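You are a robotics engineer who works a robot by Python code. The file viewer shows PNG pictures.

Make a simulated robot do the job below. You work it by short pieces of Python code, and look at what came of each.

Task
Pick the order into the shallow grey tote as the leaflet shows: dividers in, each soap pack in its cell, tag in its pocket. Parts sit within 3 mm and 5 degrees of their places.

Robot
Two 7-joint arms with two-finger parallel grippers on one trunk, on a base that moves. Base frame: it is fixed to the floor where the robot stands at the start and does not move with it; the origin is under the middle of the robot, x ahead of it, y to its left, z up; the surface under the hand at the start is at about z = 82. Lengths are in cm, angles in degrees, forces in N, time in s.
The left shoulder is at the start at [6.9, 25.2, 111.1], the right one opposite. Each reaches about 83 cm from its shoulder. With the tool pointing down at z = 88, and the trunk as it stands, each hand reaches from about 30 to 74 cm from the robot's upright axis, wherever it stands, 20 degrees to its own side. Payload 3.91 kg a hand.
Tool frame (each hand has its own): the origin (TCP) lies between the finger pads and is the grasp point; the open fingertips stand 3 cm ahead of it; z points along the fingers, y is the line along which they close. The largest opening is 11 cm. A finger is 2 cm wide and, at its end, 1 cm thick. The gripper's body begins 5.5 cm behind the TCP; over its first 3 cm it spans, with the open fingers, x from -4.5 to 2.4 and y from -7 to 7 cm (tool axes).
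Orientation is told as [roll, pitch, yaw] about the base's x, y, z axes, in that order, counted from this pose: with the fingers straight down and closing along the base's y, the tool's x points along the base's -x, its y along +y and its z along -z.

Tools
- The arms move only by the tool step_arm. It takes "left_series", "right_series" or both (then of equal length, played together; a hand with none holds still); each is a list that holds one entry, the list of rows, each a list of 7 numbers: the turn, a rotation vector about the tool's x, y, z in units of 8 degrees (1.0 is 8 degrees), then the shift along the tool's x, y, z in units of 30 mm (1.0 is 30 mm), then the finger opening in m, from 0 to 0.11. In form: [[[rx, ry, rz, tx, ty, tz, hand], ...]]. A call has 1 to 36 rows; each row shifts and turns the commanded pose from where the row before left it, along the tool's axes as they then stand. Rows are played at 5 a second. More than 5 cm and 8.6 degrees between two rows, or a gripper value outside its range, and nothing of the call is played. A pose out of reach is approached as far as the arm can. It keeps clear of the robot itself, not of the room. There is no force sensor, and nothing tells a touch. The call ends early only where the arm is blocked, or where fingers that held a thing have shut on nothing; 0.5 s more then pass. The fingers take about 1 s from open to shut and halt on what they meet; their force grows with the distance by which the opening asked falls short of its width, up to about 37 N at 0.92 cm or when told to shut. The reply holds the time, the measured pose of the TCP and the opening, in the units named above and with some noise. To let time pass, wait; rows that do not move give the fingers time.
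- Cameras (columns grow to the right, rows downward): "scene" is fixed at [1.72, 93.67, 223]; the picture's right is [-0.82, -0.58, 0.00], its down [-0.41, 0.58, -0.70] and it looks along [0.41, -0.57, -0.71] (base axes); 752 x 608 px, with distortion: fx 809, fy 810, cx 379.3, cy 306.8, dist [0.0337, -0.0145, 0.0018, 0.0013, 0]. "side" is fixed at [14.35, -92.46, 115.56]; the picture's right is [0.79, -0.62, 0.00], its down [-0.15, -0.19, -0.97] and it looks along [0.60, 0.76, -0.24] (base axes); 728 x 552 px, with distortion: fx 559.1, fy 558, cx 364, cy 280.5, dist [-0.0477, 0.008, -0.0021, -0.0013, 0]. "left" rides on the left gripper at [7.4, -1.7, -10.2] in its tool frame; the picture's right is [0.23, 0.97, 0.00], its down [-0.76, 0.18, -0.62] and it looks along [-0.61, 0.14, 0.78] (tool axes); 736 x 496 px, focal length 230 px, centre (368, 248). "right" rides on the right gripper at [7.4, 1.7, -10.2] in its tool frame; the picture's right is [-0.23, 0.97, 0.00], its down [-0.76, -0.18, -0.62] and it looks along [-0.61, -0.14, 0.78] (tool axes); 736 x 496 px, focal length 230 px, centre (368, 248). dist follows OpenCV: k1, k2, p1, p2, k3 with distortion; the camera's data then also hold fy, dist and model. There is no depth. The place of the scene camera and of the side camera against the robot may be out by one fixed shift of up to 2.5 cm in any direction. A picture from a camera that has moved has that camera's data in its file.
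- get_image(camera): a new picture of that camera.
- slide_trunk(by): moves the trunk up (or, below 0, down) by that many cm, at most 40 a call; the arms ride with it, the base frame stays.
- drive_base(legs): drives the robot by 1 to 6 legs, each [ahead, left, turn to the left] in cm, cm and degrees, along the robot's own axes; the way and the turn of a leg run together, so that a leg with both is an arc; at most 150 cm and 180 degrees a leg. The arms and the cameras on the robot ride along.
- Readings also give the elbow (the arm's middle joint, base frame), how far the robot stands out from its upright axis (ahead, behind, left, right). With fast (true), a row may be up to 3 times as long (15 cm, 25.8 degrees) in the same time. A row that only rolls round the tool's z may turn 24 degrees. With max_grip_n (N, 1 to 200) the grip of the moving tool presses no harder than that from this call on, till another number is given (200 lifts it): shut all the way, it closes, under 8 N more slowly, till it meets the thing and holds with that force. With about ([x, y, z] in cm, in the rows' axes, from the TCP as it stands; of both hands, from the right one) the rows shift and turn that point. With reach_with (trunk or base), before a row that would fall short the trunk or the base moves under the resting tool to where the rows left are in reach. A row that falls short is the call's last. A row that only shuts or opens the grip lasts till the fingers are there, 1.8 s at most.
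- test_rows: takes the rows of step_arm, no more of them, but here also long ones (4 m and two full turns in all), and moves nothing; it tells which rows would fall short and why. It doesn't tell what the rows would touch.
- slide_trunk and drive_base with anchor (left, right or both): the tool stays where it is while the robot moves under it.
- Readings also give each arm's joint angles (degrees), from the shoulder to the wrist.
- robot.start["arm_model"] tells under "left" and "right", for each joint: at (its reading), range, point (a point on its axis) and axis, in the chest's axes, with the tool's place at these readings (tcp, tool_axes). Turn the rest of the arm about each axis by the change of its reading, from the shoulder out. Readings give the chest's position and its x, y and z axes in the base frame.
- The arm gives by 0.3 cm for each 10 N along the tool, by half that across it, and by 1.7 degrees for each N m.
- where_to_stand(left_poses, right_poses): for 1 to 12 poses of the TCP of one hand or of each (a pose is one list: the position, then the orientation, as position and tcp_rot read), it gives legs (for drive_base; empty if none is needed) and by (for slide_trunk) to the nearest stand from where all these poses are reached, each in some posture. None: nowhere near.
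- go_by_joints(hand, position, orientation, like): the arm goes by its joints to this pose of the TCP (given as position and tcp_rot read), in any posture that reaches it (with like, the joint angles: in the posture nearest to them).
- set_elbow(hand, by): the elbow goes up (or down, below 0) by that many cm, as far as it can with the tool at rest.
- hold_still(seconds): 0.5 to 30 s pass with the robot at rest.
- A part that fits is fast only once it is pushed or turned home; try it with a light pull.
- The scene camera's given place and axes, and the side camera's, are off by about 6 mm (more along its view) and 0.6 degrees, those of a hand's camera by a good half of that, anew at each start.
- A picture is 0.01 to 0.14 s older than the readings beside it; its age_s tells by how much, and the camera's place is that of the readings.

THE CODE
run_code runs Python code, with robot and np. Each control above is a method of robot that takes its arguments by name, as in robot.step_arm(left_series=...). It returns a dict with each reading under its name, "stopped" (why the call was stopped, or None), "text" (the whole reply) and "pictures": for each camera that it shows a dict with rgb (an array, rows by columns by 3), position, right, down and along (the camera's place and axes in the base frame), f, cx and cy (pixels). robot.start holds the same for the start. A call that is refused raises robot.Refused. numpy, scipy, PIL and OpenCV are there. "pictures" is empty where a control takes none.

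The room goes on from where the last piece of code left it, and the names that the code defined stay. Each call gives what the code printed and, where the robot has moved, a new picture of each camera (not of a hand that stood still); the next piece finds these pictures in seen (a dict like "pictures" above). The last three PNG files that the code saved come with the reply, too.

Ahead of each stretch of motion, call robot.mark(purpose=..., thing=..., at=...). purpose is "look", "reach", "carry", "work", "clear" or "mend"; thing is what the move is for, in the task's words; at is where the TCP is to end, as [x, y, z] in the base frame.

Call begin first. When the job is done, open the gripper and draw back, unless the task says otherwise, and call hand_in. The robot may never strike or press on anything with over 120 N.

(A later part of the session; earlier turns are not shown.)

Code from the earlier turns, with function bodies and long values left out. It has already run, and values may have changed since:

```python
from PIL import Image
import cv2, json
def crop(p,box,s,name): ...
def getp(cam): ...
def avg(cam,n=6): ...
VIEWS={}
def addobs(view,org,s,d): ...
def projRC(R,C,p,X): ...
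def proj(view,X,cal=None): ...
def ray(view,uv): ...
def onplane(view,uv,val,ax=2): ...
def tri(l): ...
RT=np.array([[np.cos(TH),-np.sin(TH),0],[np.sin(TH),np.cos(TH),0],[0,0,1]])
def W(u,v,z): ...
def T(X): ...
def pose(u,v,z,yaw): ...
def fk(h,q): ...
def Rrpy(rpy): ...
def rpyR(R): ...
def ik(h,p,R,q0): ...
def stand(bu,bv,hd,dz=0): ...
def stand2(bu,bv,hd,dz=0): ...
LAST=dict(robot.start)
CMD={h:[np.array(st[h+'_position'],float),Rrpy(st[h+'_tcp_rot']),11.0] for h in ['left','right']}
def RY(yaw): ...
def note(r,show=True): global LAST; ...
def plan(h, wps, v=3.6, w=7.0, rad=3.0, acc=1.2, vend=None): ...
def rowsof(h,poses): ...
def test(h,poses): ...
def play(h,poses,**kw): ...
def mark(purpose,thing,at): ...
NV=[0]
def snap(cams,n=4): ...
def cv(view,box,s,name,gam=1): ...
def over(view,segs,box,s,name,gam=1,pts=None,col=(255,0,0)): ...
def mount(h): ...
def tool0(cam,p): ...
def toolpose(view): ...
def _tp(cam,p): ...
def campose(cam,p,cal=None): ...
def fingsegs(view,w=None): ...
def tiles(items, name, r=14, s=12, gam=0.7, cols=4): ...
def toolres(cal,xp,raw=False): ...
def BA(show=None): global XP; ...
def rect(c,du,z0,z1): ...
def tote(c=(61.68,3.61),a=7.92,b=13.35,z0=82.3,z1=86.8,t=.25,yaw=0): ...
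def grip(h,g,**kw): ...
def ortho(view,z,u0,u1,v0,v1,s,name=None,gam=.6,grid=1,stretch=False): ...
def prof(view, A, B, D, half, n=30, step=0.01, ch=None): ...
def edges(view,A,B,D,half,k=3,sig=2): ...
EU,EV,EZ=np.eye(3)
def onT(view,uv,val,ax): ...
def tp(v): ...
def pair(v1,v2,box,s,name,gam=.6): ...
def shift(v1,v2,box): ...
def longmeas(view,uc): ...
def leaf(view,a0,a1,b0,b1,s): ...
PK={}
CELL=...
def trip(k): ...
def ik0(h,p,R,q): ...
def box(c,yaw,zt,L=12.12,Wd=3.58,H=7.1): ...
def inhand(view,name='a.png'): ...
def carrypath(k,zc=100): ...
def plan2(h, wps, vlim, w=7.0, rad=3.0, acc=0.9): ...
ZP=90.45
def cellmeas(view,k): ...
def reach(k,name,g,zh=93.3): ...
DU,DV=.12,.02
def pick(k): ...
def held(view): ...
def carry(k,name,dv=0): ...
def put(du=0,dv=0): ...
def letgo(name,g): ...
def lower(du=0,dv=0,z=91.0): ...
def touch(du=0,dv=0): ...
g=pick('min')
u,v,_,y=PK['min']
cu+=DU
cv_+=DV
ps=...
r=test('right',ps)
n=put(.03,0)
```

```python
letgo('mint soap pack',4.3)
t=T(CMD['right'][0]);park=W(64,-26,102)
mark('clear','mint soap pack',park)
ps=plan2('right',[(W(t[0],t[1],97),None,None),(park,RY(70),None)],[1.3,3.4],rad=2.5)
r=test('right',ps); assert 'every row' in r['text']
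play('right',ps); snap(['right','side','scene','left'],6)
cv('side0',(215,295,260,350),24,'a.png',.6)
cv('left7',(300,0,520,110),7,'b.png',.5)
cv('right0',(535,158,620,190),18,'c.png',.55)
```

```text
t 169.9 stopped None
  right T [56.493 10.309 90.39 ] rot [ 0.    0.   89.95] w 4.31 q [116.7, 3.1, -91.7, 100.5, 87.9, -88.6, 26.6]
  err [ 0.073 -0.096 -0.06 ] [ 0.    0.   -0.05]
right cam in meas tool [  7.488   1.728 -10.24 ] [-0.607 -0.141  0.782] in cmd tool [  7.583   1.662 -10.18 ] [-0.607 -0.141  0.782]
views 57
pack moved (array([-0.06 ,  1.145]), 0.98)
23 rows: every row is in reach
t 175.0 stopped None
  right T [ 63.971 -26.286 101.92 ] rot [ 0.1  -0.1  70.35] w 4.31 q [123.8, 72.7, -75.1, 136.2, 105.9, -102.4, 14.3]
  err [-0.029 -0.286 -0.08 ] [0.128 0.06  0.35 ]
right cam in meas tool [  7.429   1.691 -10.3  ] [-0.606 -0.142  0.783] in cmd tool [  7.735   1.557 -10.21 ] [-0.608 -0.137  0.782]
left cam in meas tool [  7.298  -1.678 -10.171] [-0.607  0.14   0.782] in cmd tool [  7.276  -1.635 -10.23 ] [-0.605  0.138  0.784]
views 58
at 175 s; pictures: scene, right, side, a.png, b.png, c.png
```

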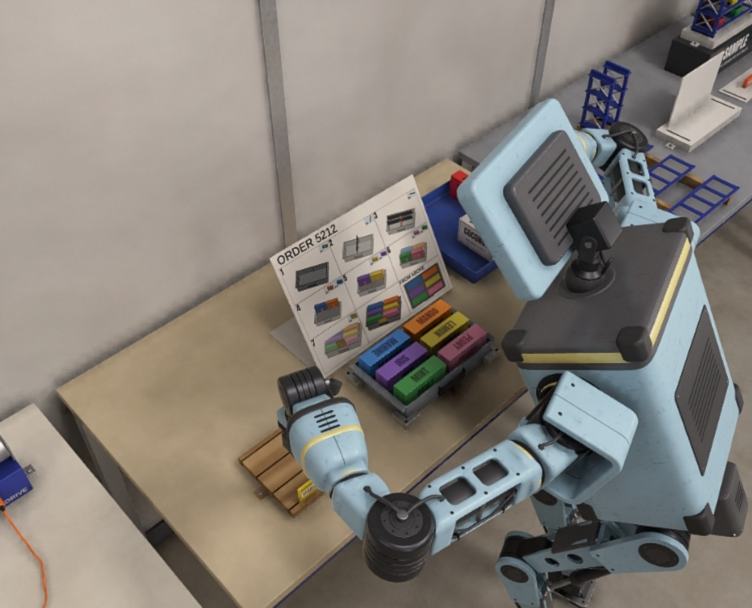

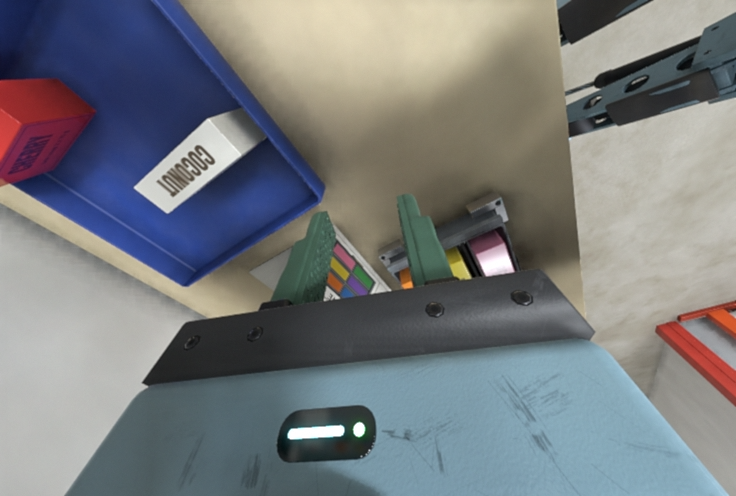

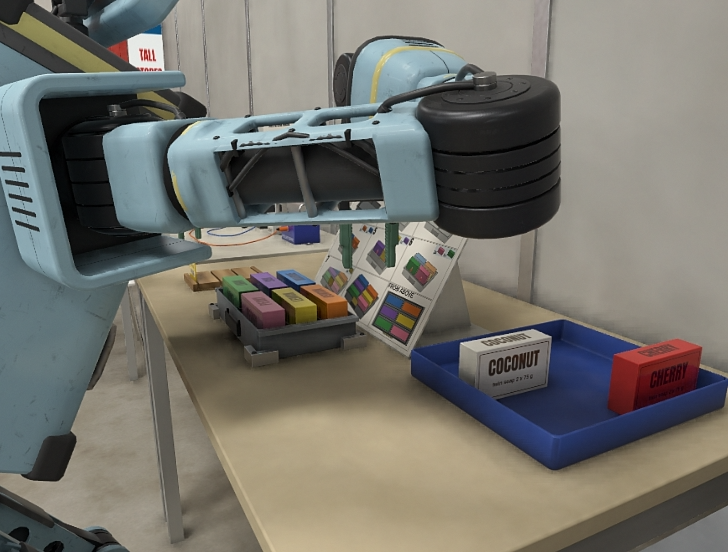

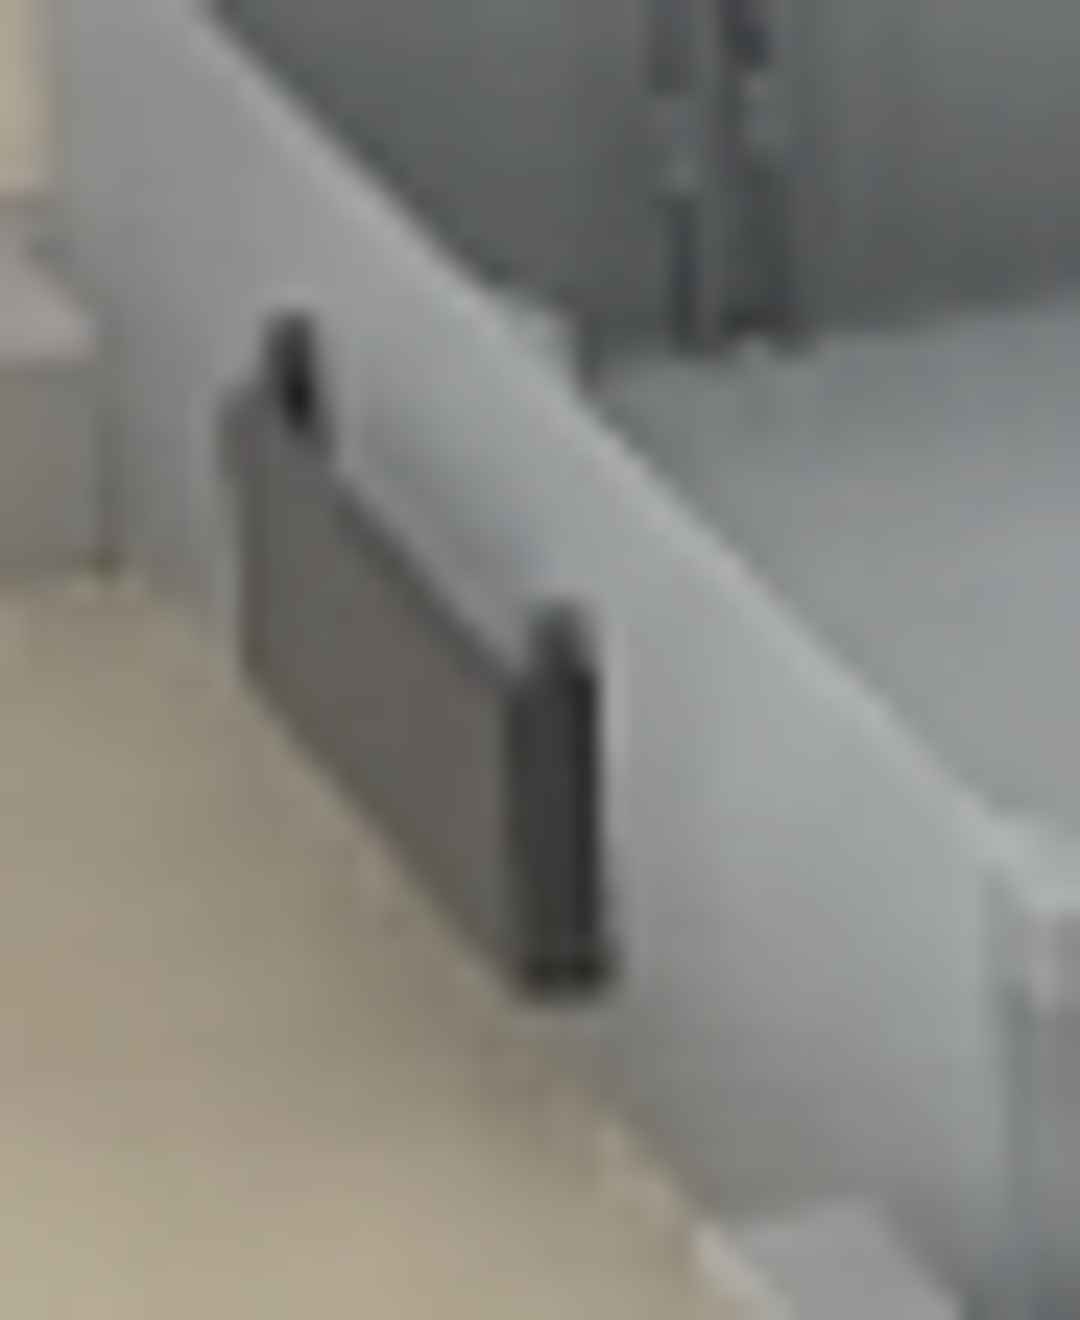

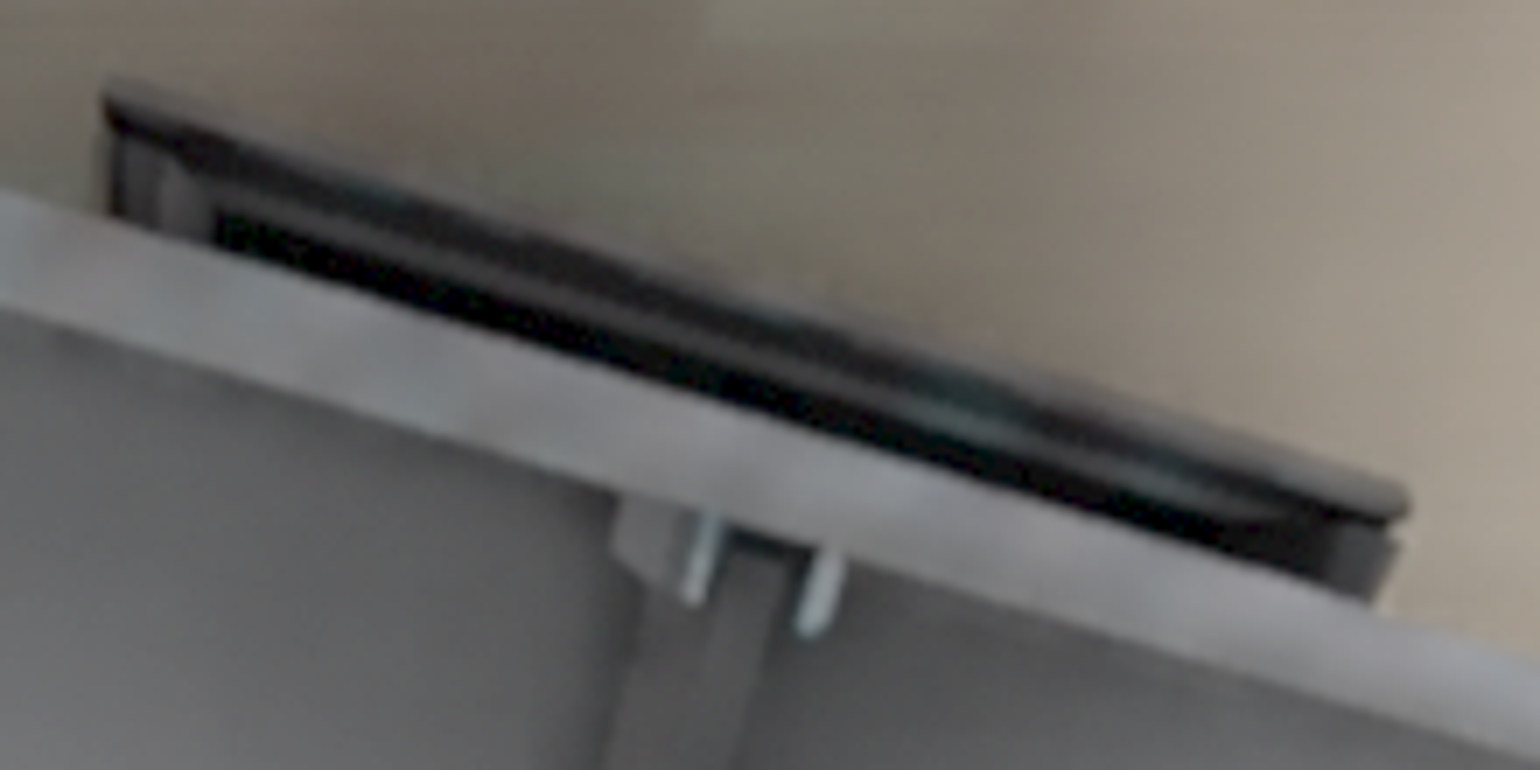

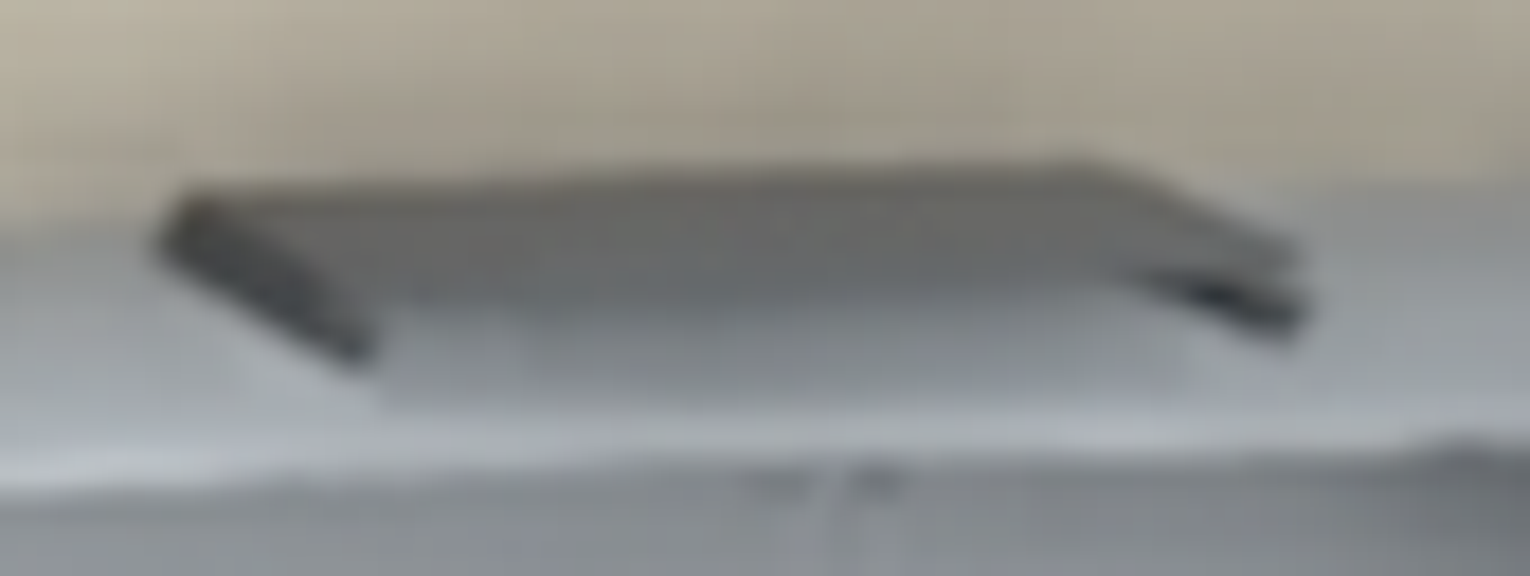

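```python
S=lambda x,y:(215+x/24,295+y/24)
for nm,q,v in [('R post top',(560,603),-.3),('R lip top',(505,680),-.3),('R bottom outer',(520,1000),-.3),('R bottom wall',(615,997),-.3),('L post top',(292,312),7.6),('L lip',(222,395),7.6),('L bottom',(245,680),7.6)]: print(nm,onT('side0',S(*q),v,1))
print('tri lip R',T(tri([('side0',S(505,680)),('left7',(300+107/7,75/7)),('scene1',(340+1112/9,295+690/9))])),'L',T(tri([('side0',S(222,395)),('left7',(300+1410/7,487/7)),('right0',(535+1305/18,158+245/18))])))
ims=[ortho(v,85.1,52,54.6,-1,8.3,150,'a.png',gam=.45,grid=.5) for v in ['left7','left5','right56']]
Image.fromarray(np.vstack(ims)).save('a.png')
def orthoU(view,u,v0,v1,z0,z1,s,gam=.7):
    Z,V=np.meshgrid(z1-(np.arange(int((z1-z0)*s))+.5)/s,v1-(np.arange(int((v1-v0)*s))+.5)/s,indexing='ij')
    q=(proj(view,np.stack([Z*0+u,V,Z],-1).reshape(-1,3)@RT.T)-.5).reshape(*Z.shape,2).astype(np.float32)
    im=cv2.remap((255*(VIEWS[view][1]['rgb']/255.)**gam).astype(np.uint8),q[...,0],q[...,1],cv2.INTER_CUBIC)
    for z in np.arange(np.ceil(z0),z1): y=int((z1-z)*s);cv2.line(im,(0,y),(10,y),(255,0,0));cv2.putText(im,'%g'%z,(12,y+4),0,.4,(255,0,0))
    for v in np.arange(np.ceil(v0),v1): x=int((v1-v)*s);cv2.line(im,(x,0),(x,10),(255,0,0));cv2.putText(im,'%g'%v,(x-8,22),0,.4,(255,0,0))
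    return im
Image.fromarray(np.hstack([orthoU(v,53.66,38,47.5,82,89,55) for v in['left4','scene0','left1']])).save('b.png')
Image.fromarray(np.hstack([leaf('left18',17,24,-.2,5.5,110),leaf('right56',17,24,-.2,5.5,110)])).save('c.png')
for vw in ['left19','left58','left2']: print(vw,[edges(vw,(53.62,v-1,87.97),(53.62,v+1,87.97),EU,.35,3) for v in(40.5,44.8)],'slot',[edges(vw,(53.65,v-.6,83.6),(53.65,v+.6,83.6),EU,.4,2) for v in(37.6,)])
```

```text
R post top [53.1   -0.3   86.032]
R lip top [52.688 -0.3   85.538]
R bottom outer [52.648 -0.3   83.216]
R bottom wall [53.308 -0.3   83.13 ]
L post top [53.15   7.6   85.987]
L lip [52.594  7.6   85.424]
L bottom [52.618  7.6   83.207]
tri lip R [52.736 -0.043 85.378] L [52.622  7.628 85.416]
left19 [[(53.48, 7.7), (53.74, -9.3)], [(53.49, 4.9), (53.74, -5.0)]] slot [[(53.39, -8.5), (53.74, 10.6)]]
left58 [[(53.55, 8.4), (53.82, -9.9)], [(53.55, 5.7), (53.8, -5.1)]] slot [[(53.49, -8.8), (53.85, 10.7)]]
left2 [[(53.45, 2.4), (53.74, -6.8)], [(53.44, 2.9), (53.74, -6.0)]] slot [[(53.36, -6.6), (53.71, 7.0)]]
at 175 s; pictures: a.png, b.png, c.png
```

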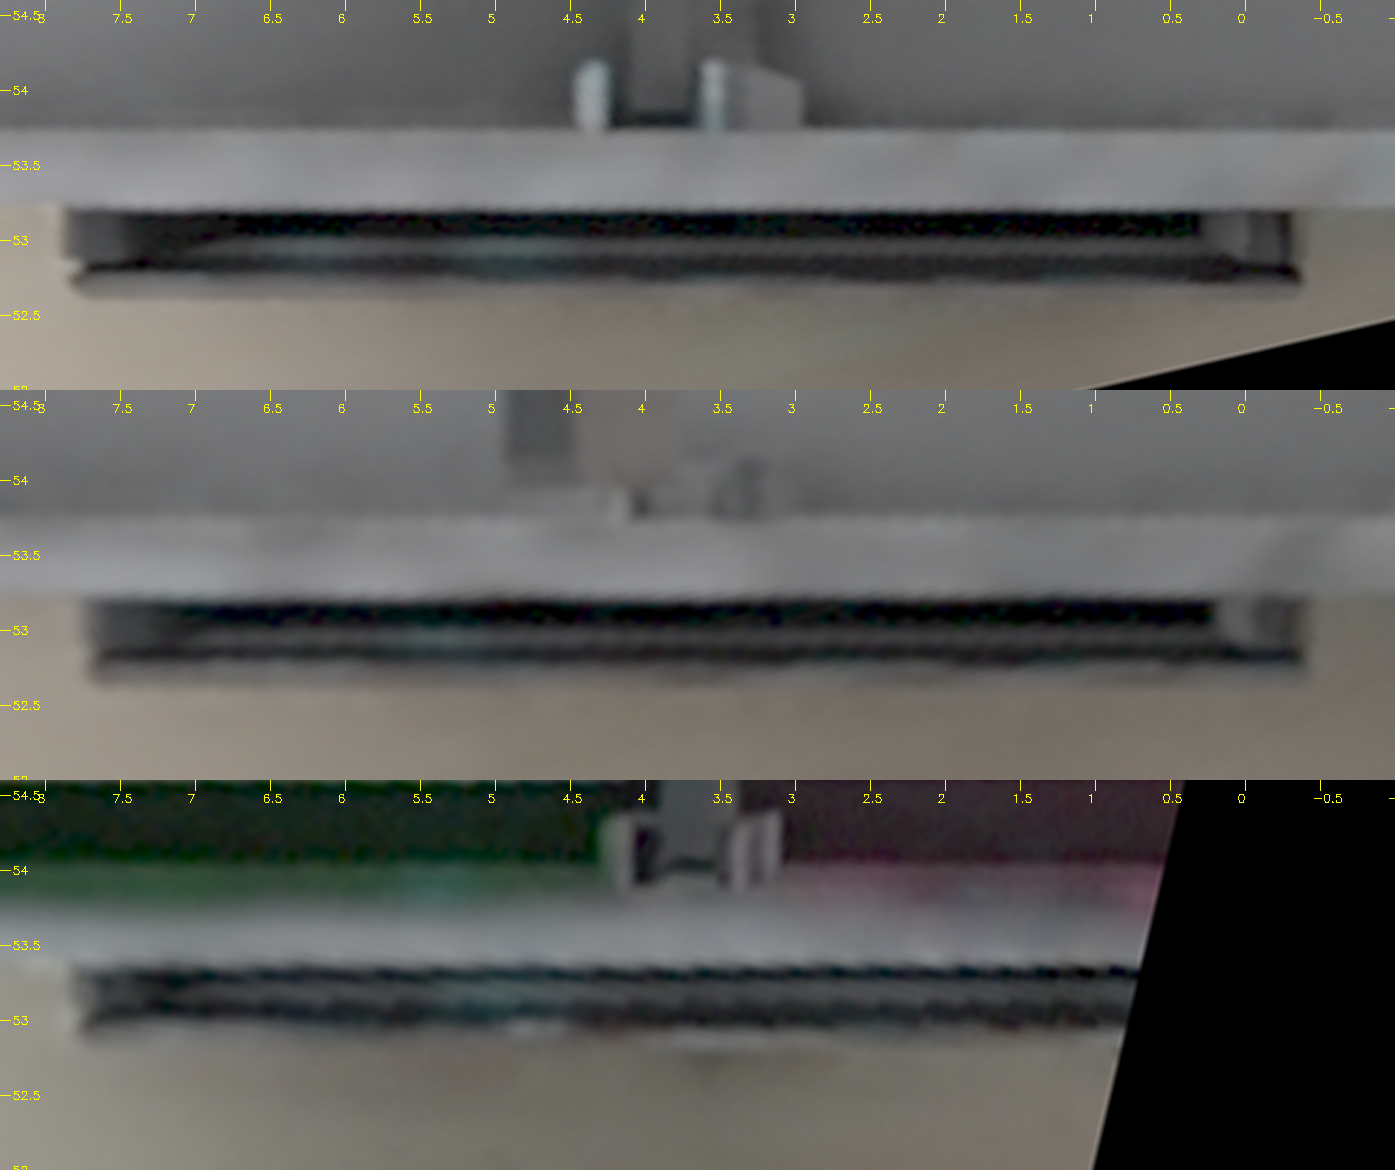

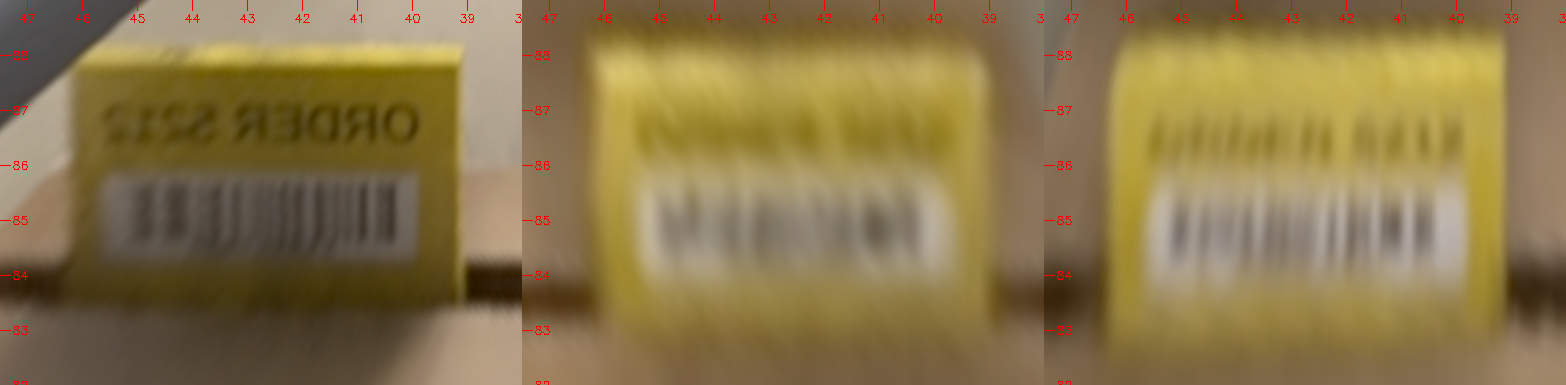

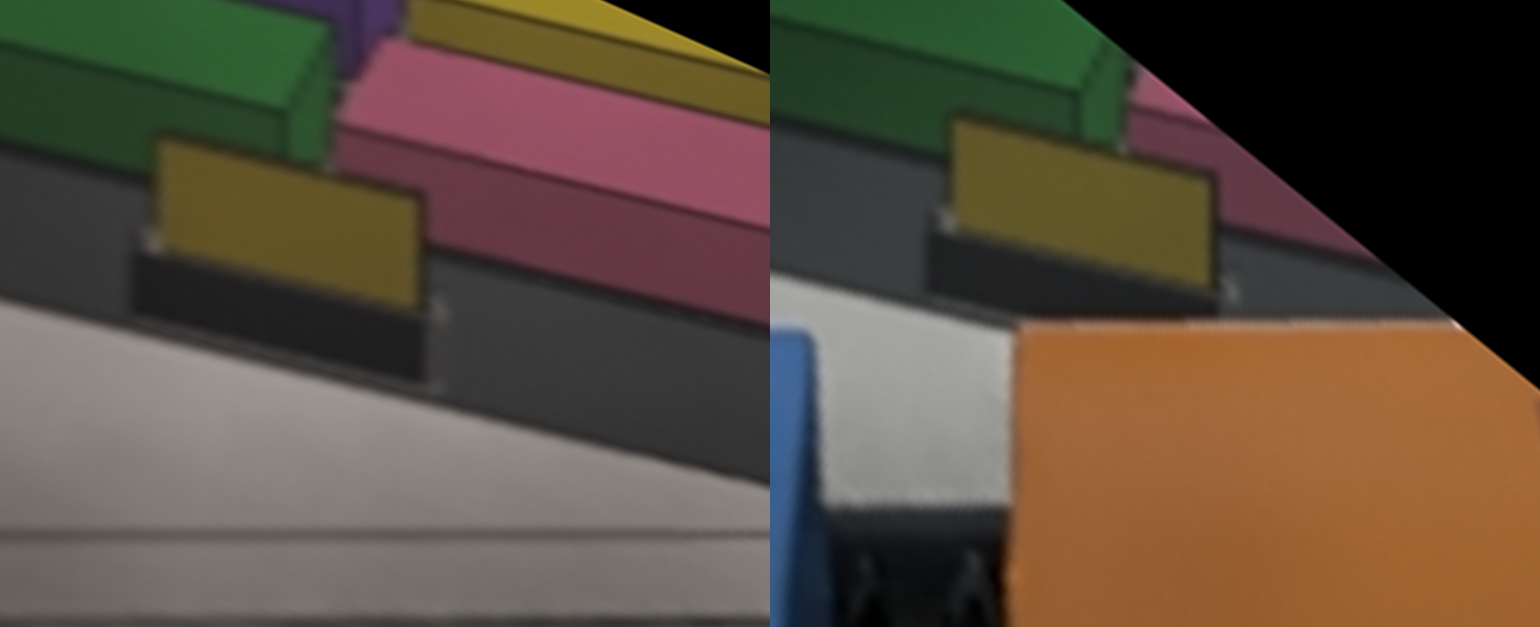

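```python
gT=W(53.33,42.64,89.65)
mark('reach','tag',gT)
ps=plan2('left',[(W(53.33,42.64,92.5),RY(0),8.8),(W(53.33,42.64,91.6),None,None)],[1,.8],w=8.3,rad=.3)
r=test('left',ps+[(gT,RY(0),8.8),(W(53.3,42.64,96),RY(0),8.8),(W(52.8,3.66,96),RY(0),8.8),(W(52.8,3.66,90.4),RY(0),8.8)]); assert 'every row' in r['text']
play('left',ps); snap(['left','side']);n='left%d'%NV[0];tp(n)
over(n,rect((53.66,42.64),np.array([0,3.53]),83.6,87.97),(200,80,560,330),4,'a.png',.7)
```

```text
18 rows: every row is in reach
t 178.0 stopped None
  left T [53.384 42.526 91.55 ] rot [ 0.1  -0.1   0.05] w 8.8 q [130.6, 69.3, -106.3, 109.2, -87.8, 83.7, -159.7]
  err [ 0.054 -0.114 -0.05 ] [ 0.1  -0.1   0.05]
left cam in meas tool [  7.547  -1.629 -10.226] [-0.61   0.143  0.779] in cmd tool [  7.509  -1.768 -10.16 ] [-0.611  0.145  0.778]
views 59
left59 [53.313 42.58  91.557] [ 0.129 -0.234  0.06 ]
at 178 s; pictures: scene, left, side, a.png
```

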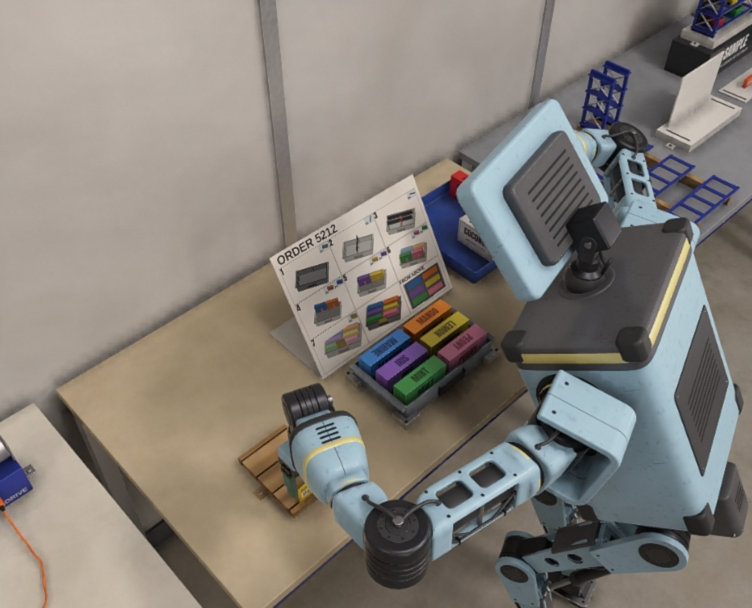

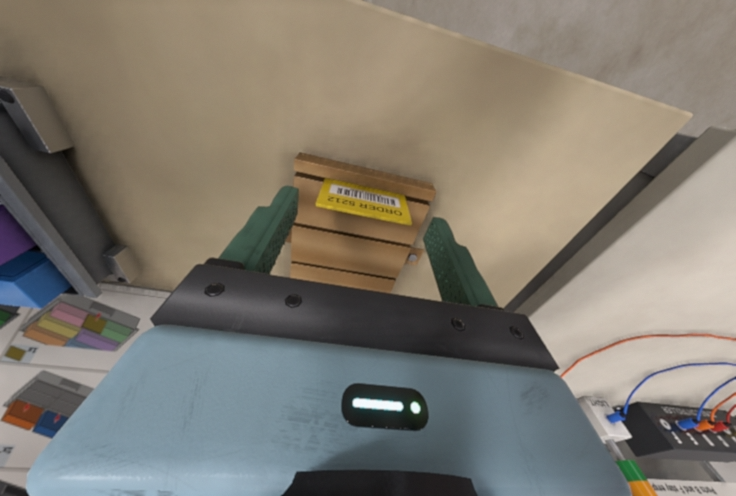

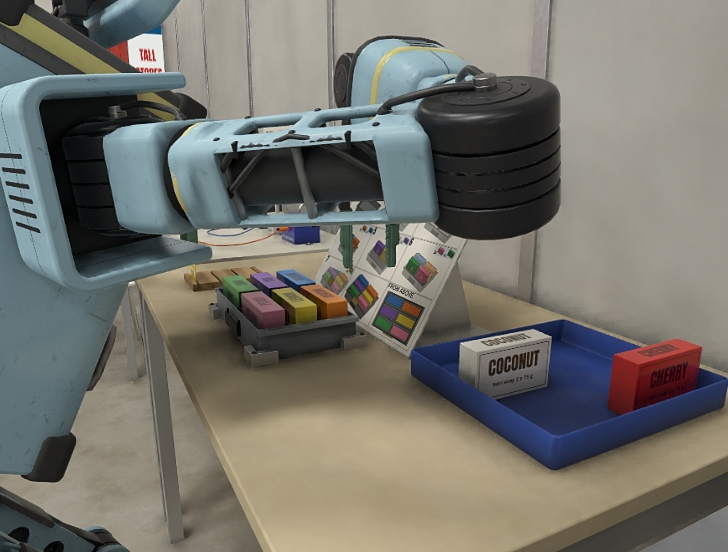

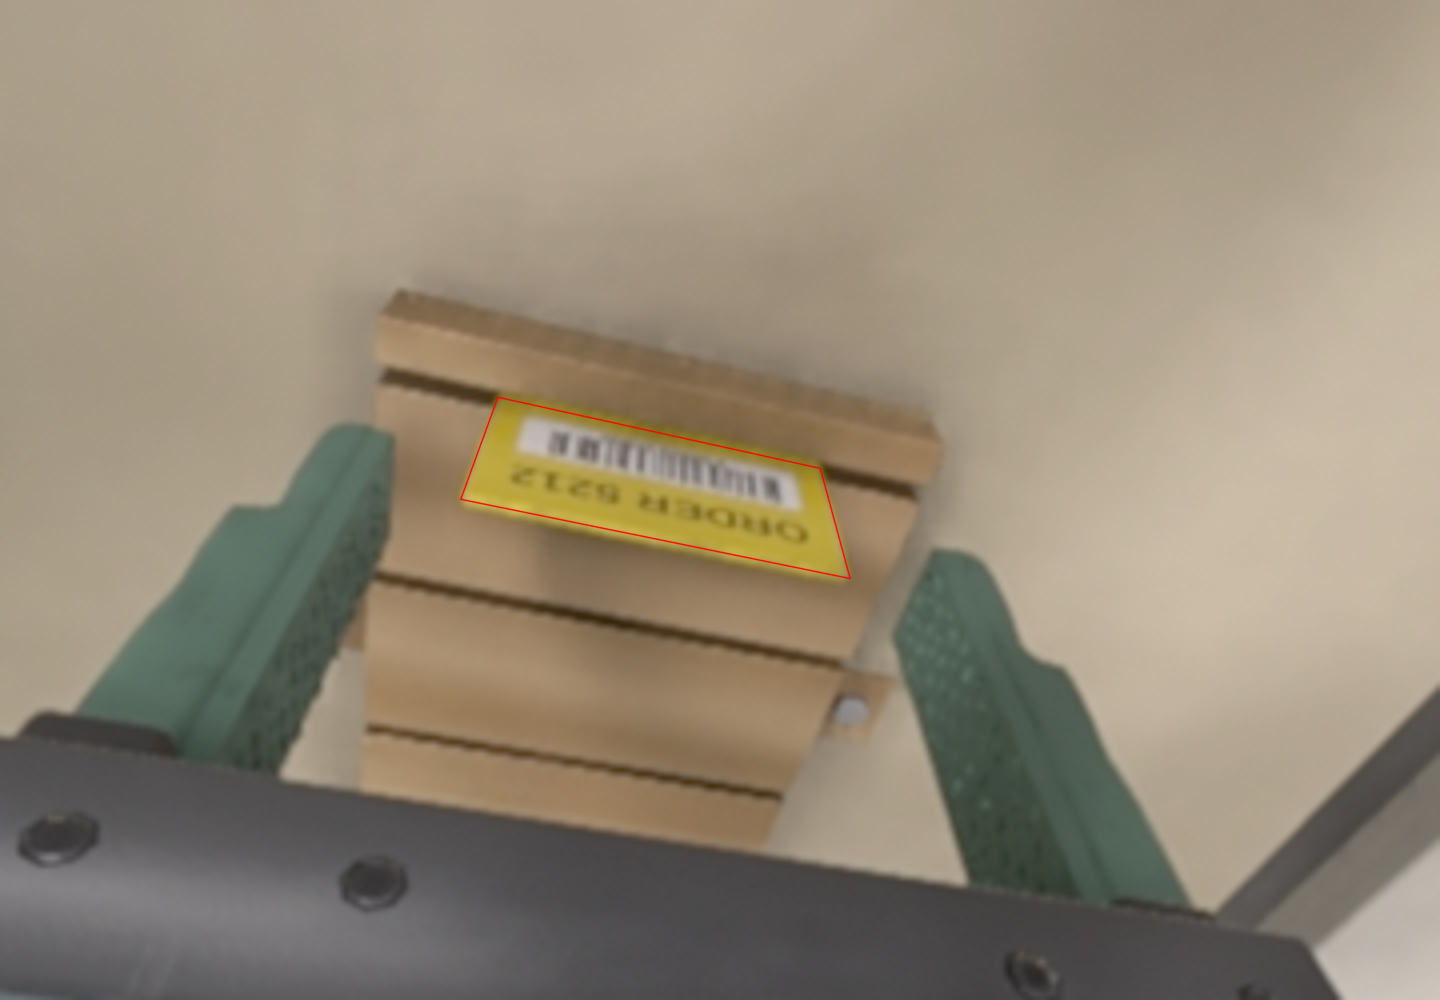

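```python
print(T(CMD['left'][0]), CMD['left'][2], NV)
cv('left59',(0,0,736,496),2,'a.png',1.0)
```

```text
[53.33 42.64 91.6 ] 8.8 [59]
at 178 s; pictures: a.png
```

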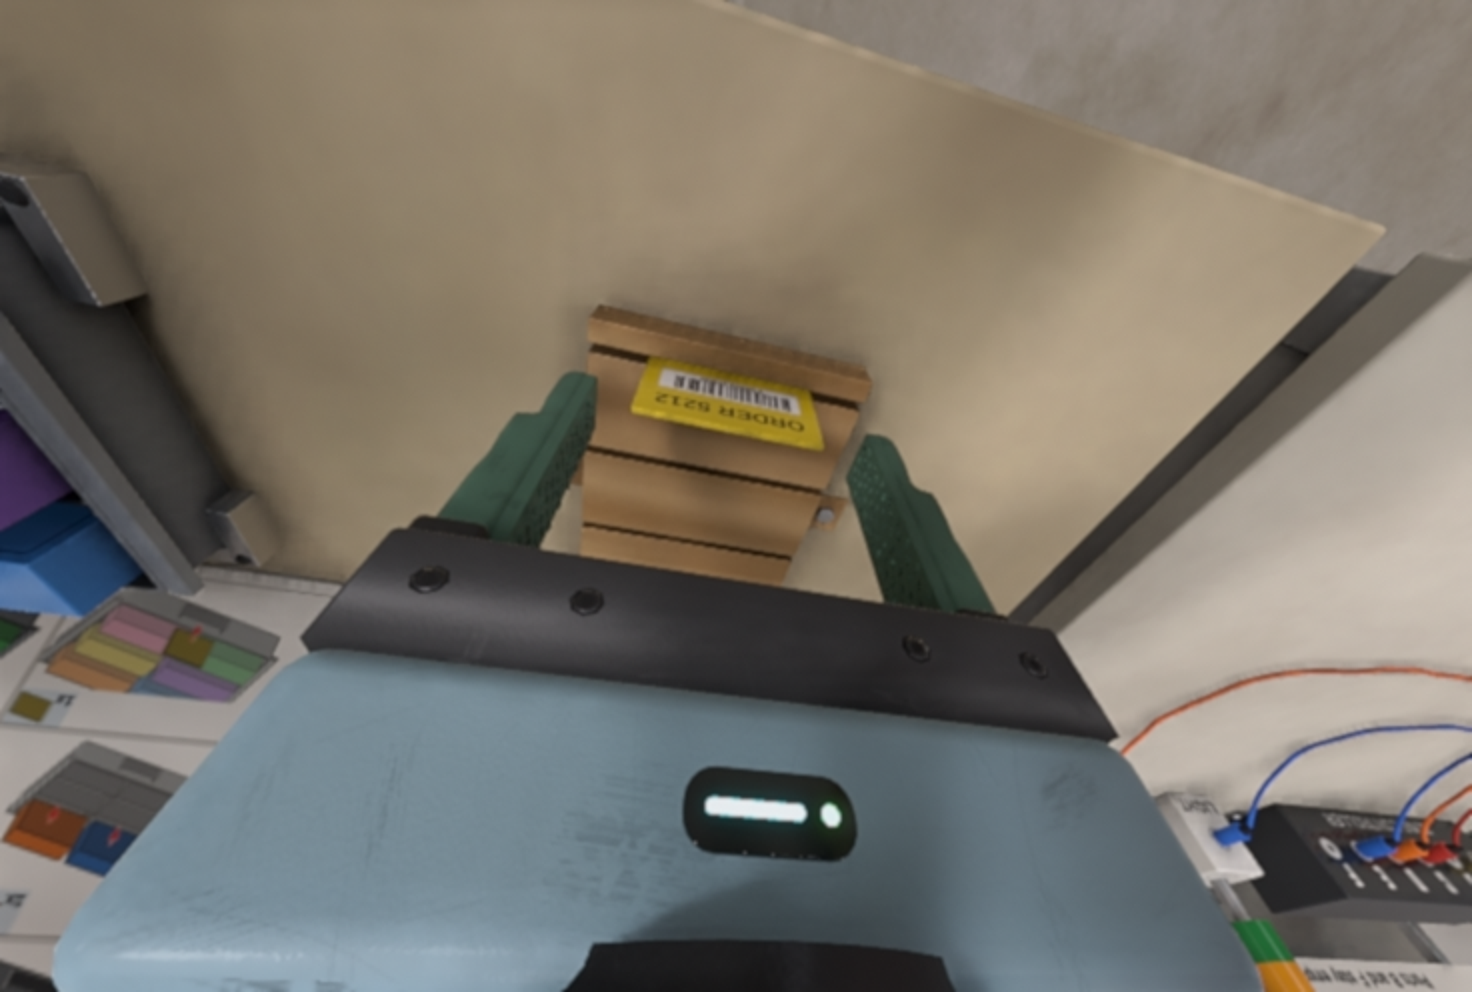

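```python
gT=W(53.33,42.64,89.65)
mark('reach','tag',gT)
P=plan('left',[(gT,None,8.2)],v=1.0,acc=0.5)
r=play('left',P)
r=grip('left',0,max_grip_n=12)
print(LAST['text'] if isinstance(LAST,dict) and 'text' in LAST else LAST)
snap(['left','side'])
print(NV)
cv('left%d'%NV[0],(240,120,500,300),5,'a.png',0.8)
```

```text
t 179.1 stopped None
  left T [53.302 42.53  89.71 ] rot [ 0.1  -0.1   0.05] w 8.21 q [128.4, 69.1, -106.9, 109.1, -89.4, 81.3, -159.6]
  err [-0.028 -0.11   0.06 ] [ 0.1  -0.1   0.05]
t 180.7 stopped None
  left T [53.3  42.54 89.71] rot [ 0.1  -0.1   0.05] w 6.91 q [128.3, 69.2, -106.9, 109.1, -89.4, 81.3, -159.6]
  err [-0.03 -0.1   0.06] [ 0.1  -0.1   0.05]
time_s: 180.7
left_position: [60.52, 31.43, 89.71]
left_tcp_rot: [0.1, -0.1, -11.1]
left_width: 6.91
left_joint angles: [128.3, 69.2, -106.9, 109.1, -89.4, 81.3, -159.6]
left_elbow: [32.53, 44.94, 113.07]
right_position: [57.69, -38.15, 101.94]
right_tcp_rot: [0.2, -0.1, 59.1]
right_width: 4.31
right_joint angles: [124.1, 72.6, -75.0, 136.1, 106.1, -102.5, 14.4]
right_elbow: [46.38, -66.12, 113.55]
left joints allow a turn about the tool's z of: [10.0, -330.0]
trunk travel left (down, up): [-37.9, 13.5]
robot x, y, heading: [19.64, -13.04, 8.1]
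stands out: [51.9, 29.8, 62.5, 62.9]
chest position: [24.53, -12.29, 112.53]
chest axes: [[0.8696, 0.1219, -0.4786], [-0.1389, 0.9903, 0.0], [0.4739, 0.0665, 0.8781]]
left cam in meas tool [  7.431  -1.749 -10.236] [-0.608  0.143  0.781] in cmd tool [  7.478  -1.874 -10.28 ] [-0.609  0.145  0.78 ]
views 60
[60]
at 181 s; pictures: scene, left, side, a.png
```

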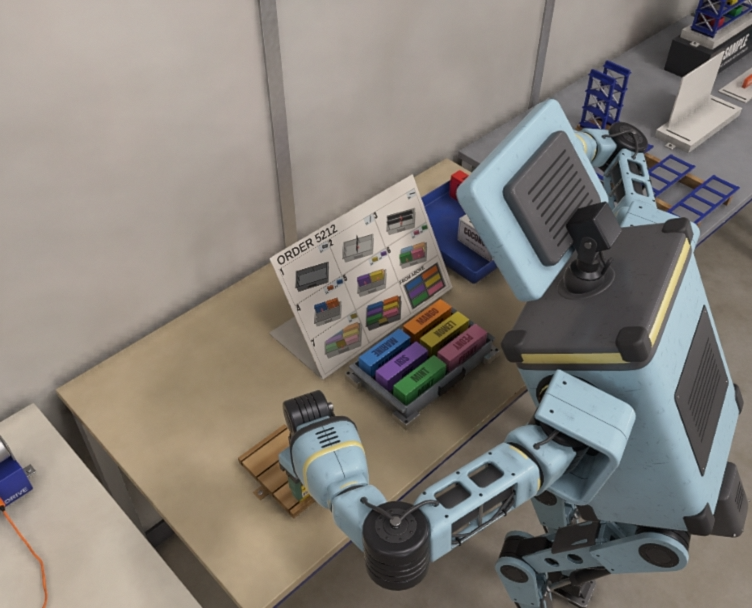

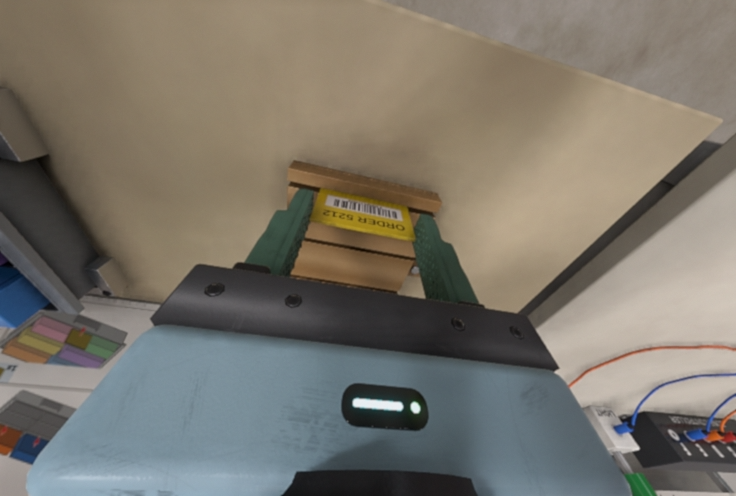

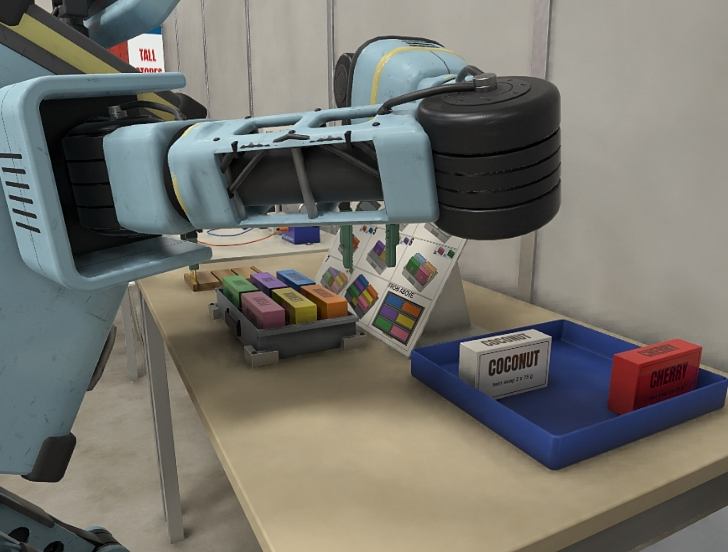

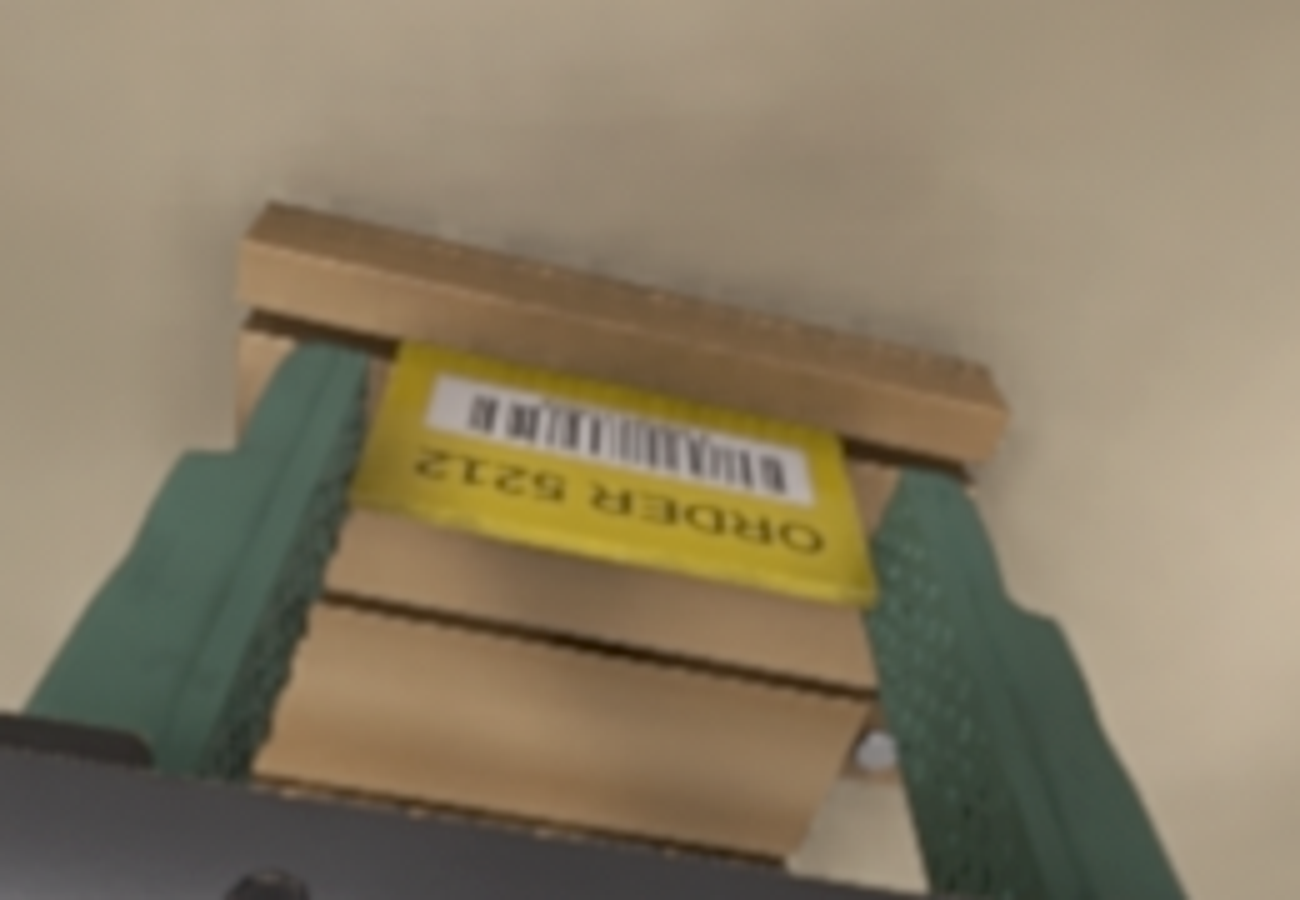

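```python
hov=W(52.7,3.66,95.2)
mark('carry','tag',W(52.8,3.66,90.55))
P=plan2('left',[(W(53.33,42.64,92.6),None,None),(W(53.2,42.64,97.6),None,None),(W(52.7,3.66,97.8),None,None),(hov,None,None)],[1.1,2.5,3.6,1.2],rad=3.0)
print(len(P))
for p in P: print(np.round(T(p[0]),2),p[2])
print(test('left',P))
```

```text
23
[53.33 42.64 89.96] 0.0
[53.33 42.64 90.79] 0.0
[53.32 42.64 91.88] 0.0
[53.31 42.64 93.02] 0.0
[53.27 42.64 94.84] 0.0
[53.21 42.16 96.81] 0.0
[53.17 40.14 97.61] 0.0
[53.12 36.64 97.63] 0.0
[53.08 33.08 97.65] 0.0
[53.03 29.52 97.67] 0.0
[52.99 25.96 97.69] 0.0
[52.94 22.39 97.7 ] 0.0
[52.89 18.83 97.72] 0.0
[52.85 15.47 97.74] 0.0
[52.81 12.46 97.75] 0.0
[52.78  9.8  97.77] 0.0
[52.75  7.5  97.78] 0.0
[52.72  5.58 97.76] 0.0
[52.71  4.43 97.31] 0.0
[52.7   3.9  96.64] 0.0
[52.7   3.7  95.93] 0.0
[52.7   3.66 95.41] 0.0
[52.7   3.66 95.2 ] 0.0
23 rows: every row is in reach
{'stopped': None, 'text': 'every row is in reach', 'every row is in reach': '', 'pictures': {}}
at 181 s; pictures: scene, side
```

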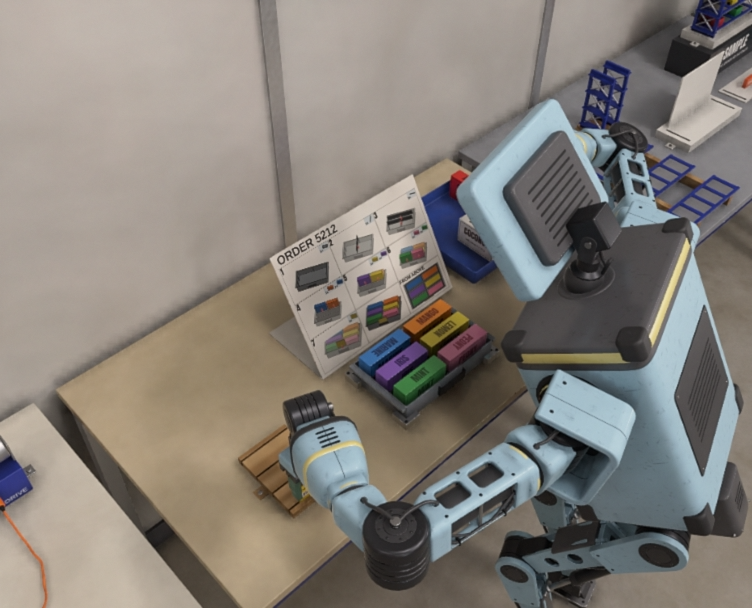

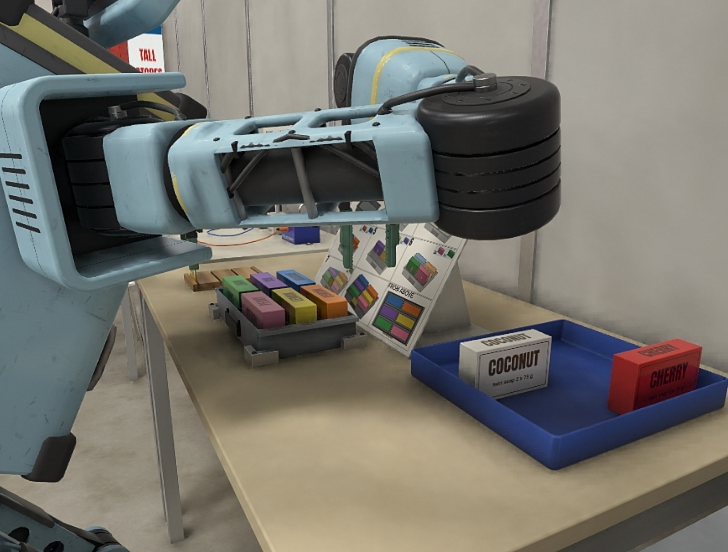

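```python
r=play('left',P)
snap(['left','side','scene'])
n=NV[0]
cv('left%d'%n,(260,120,480,280),6,'a.png',0.6)
cv('side%d'%n,(195,250,285,360),9,'b.png',0.7)
```

```text
t 185.7 stopped None
  left T [52.666  3.664 95.29 ] rot [-0.2   0.    0.25] w 6.91 q [134.3, 16.3, -99.0, 123.6, -79.6, 77.9, -94.0]
  err [-0.034  0.004  0.09 ] [-0.2  -0.    0.25]
left cam in meas tool [  7.402  -1.685 -10.234] [-0.607  0.14   0.783] in cmd tool [  7.429  -1.678 -10.33 ] [-0.606  0.14   0.783]
views 61
at 186 s; pictures: scene, left, side, a.png, b.png
```

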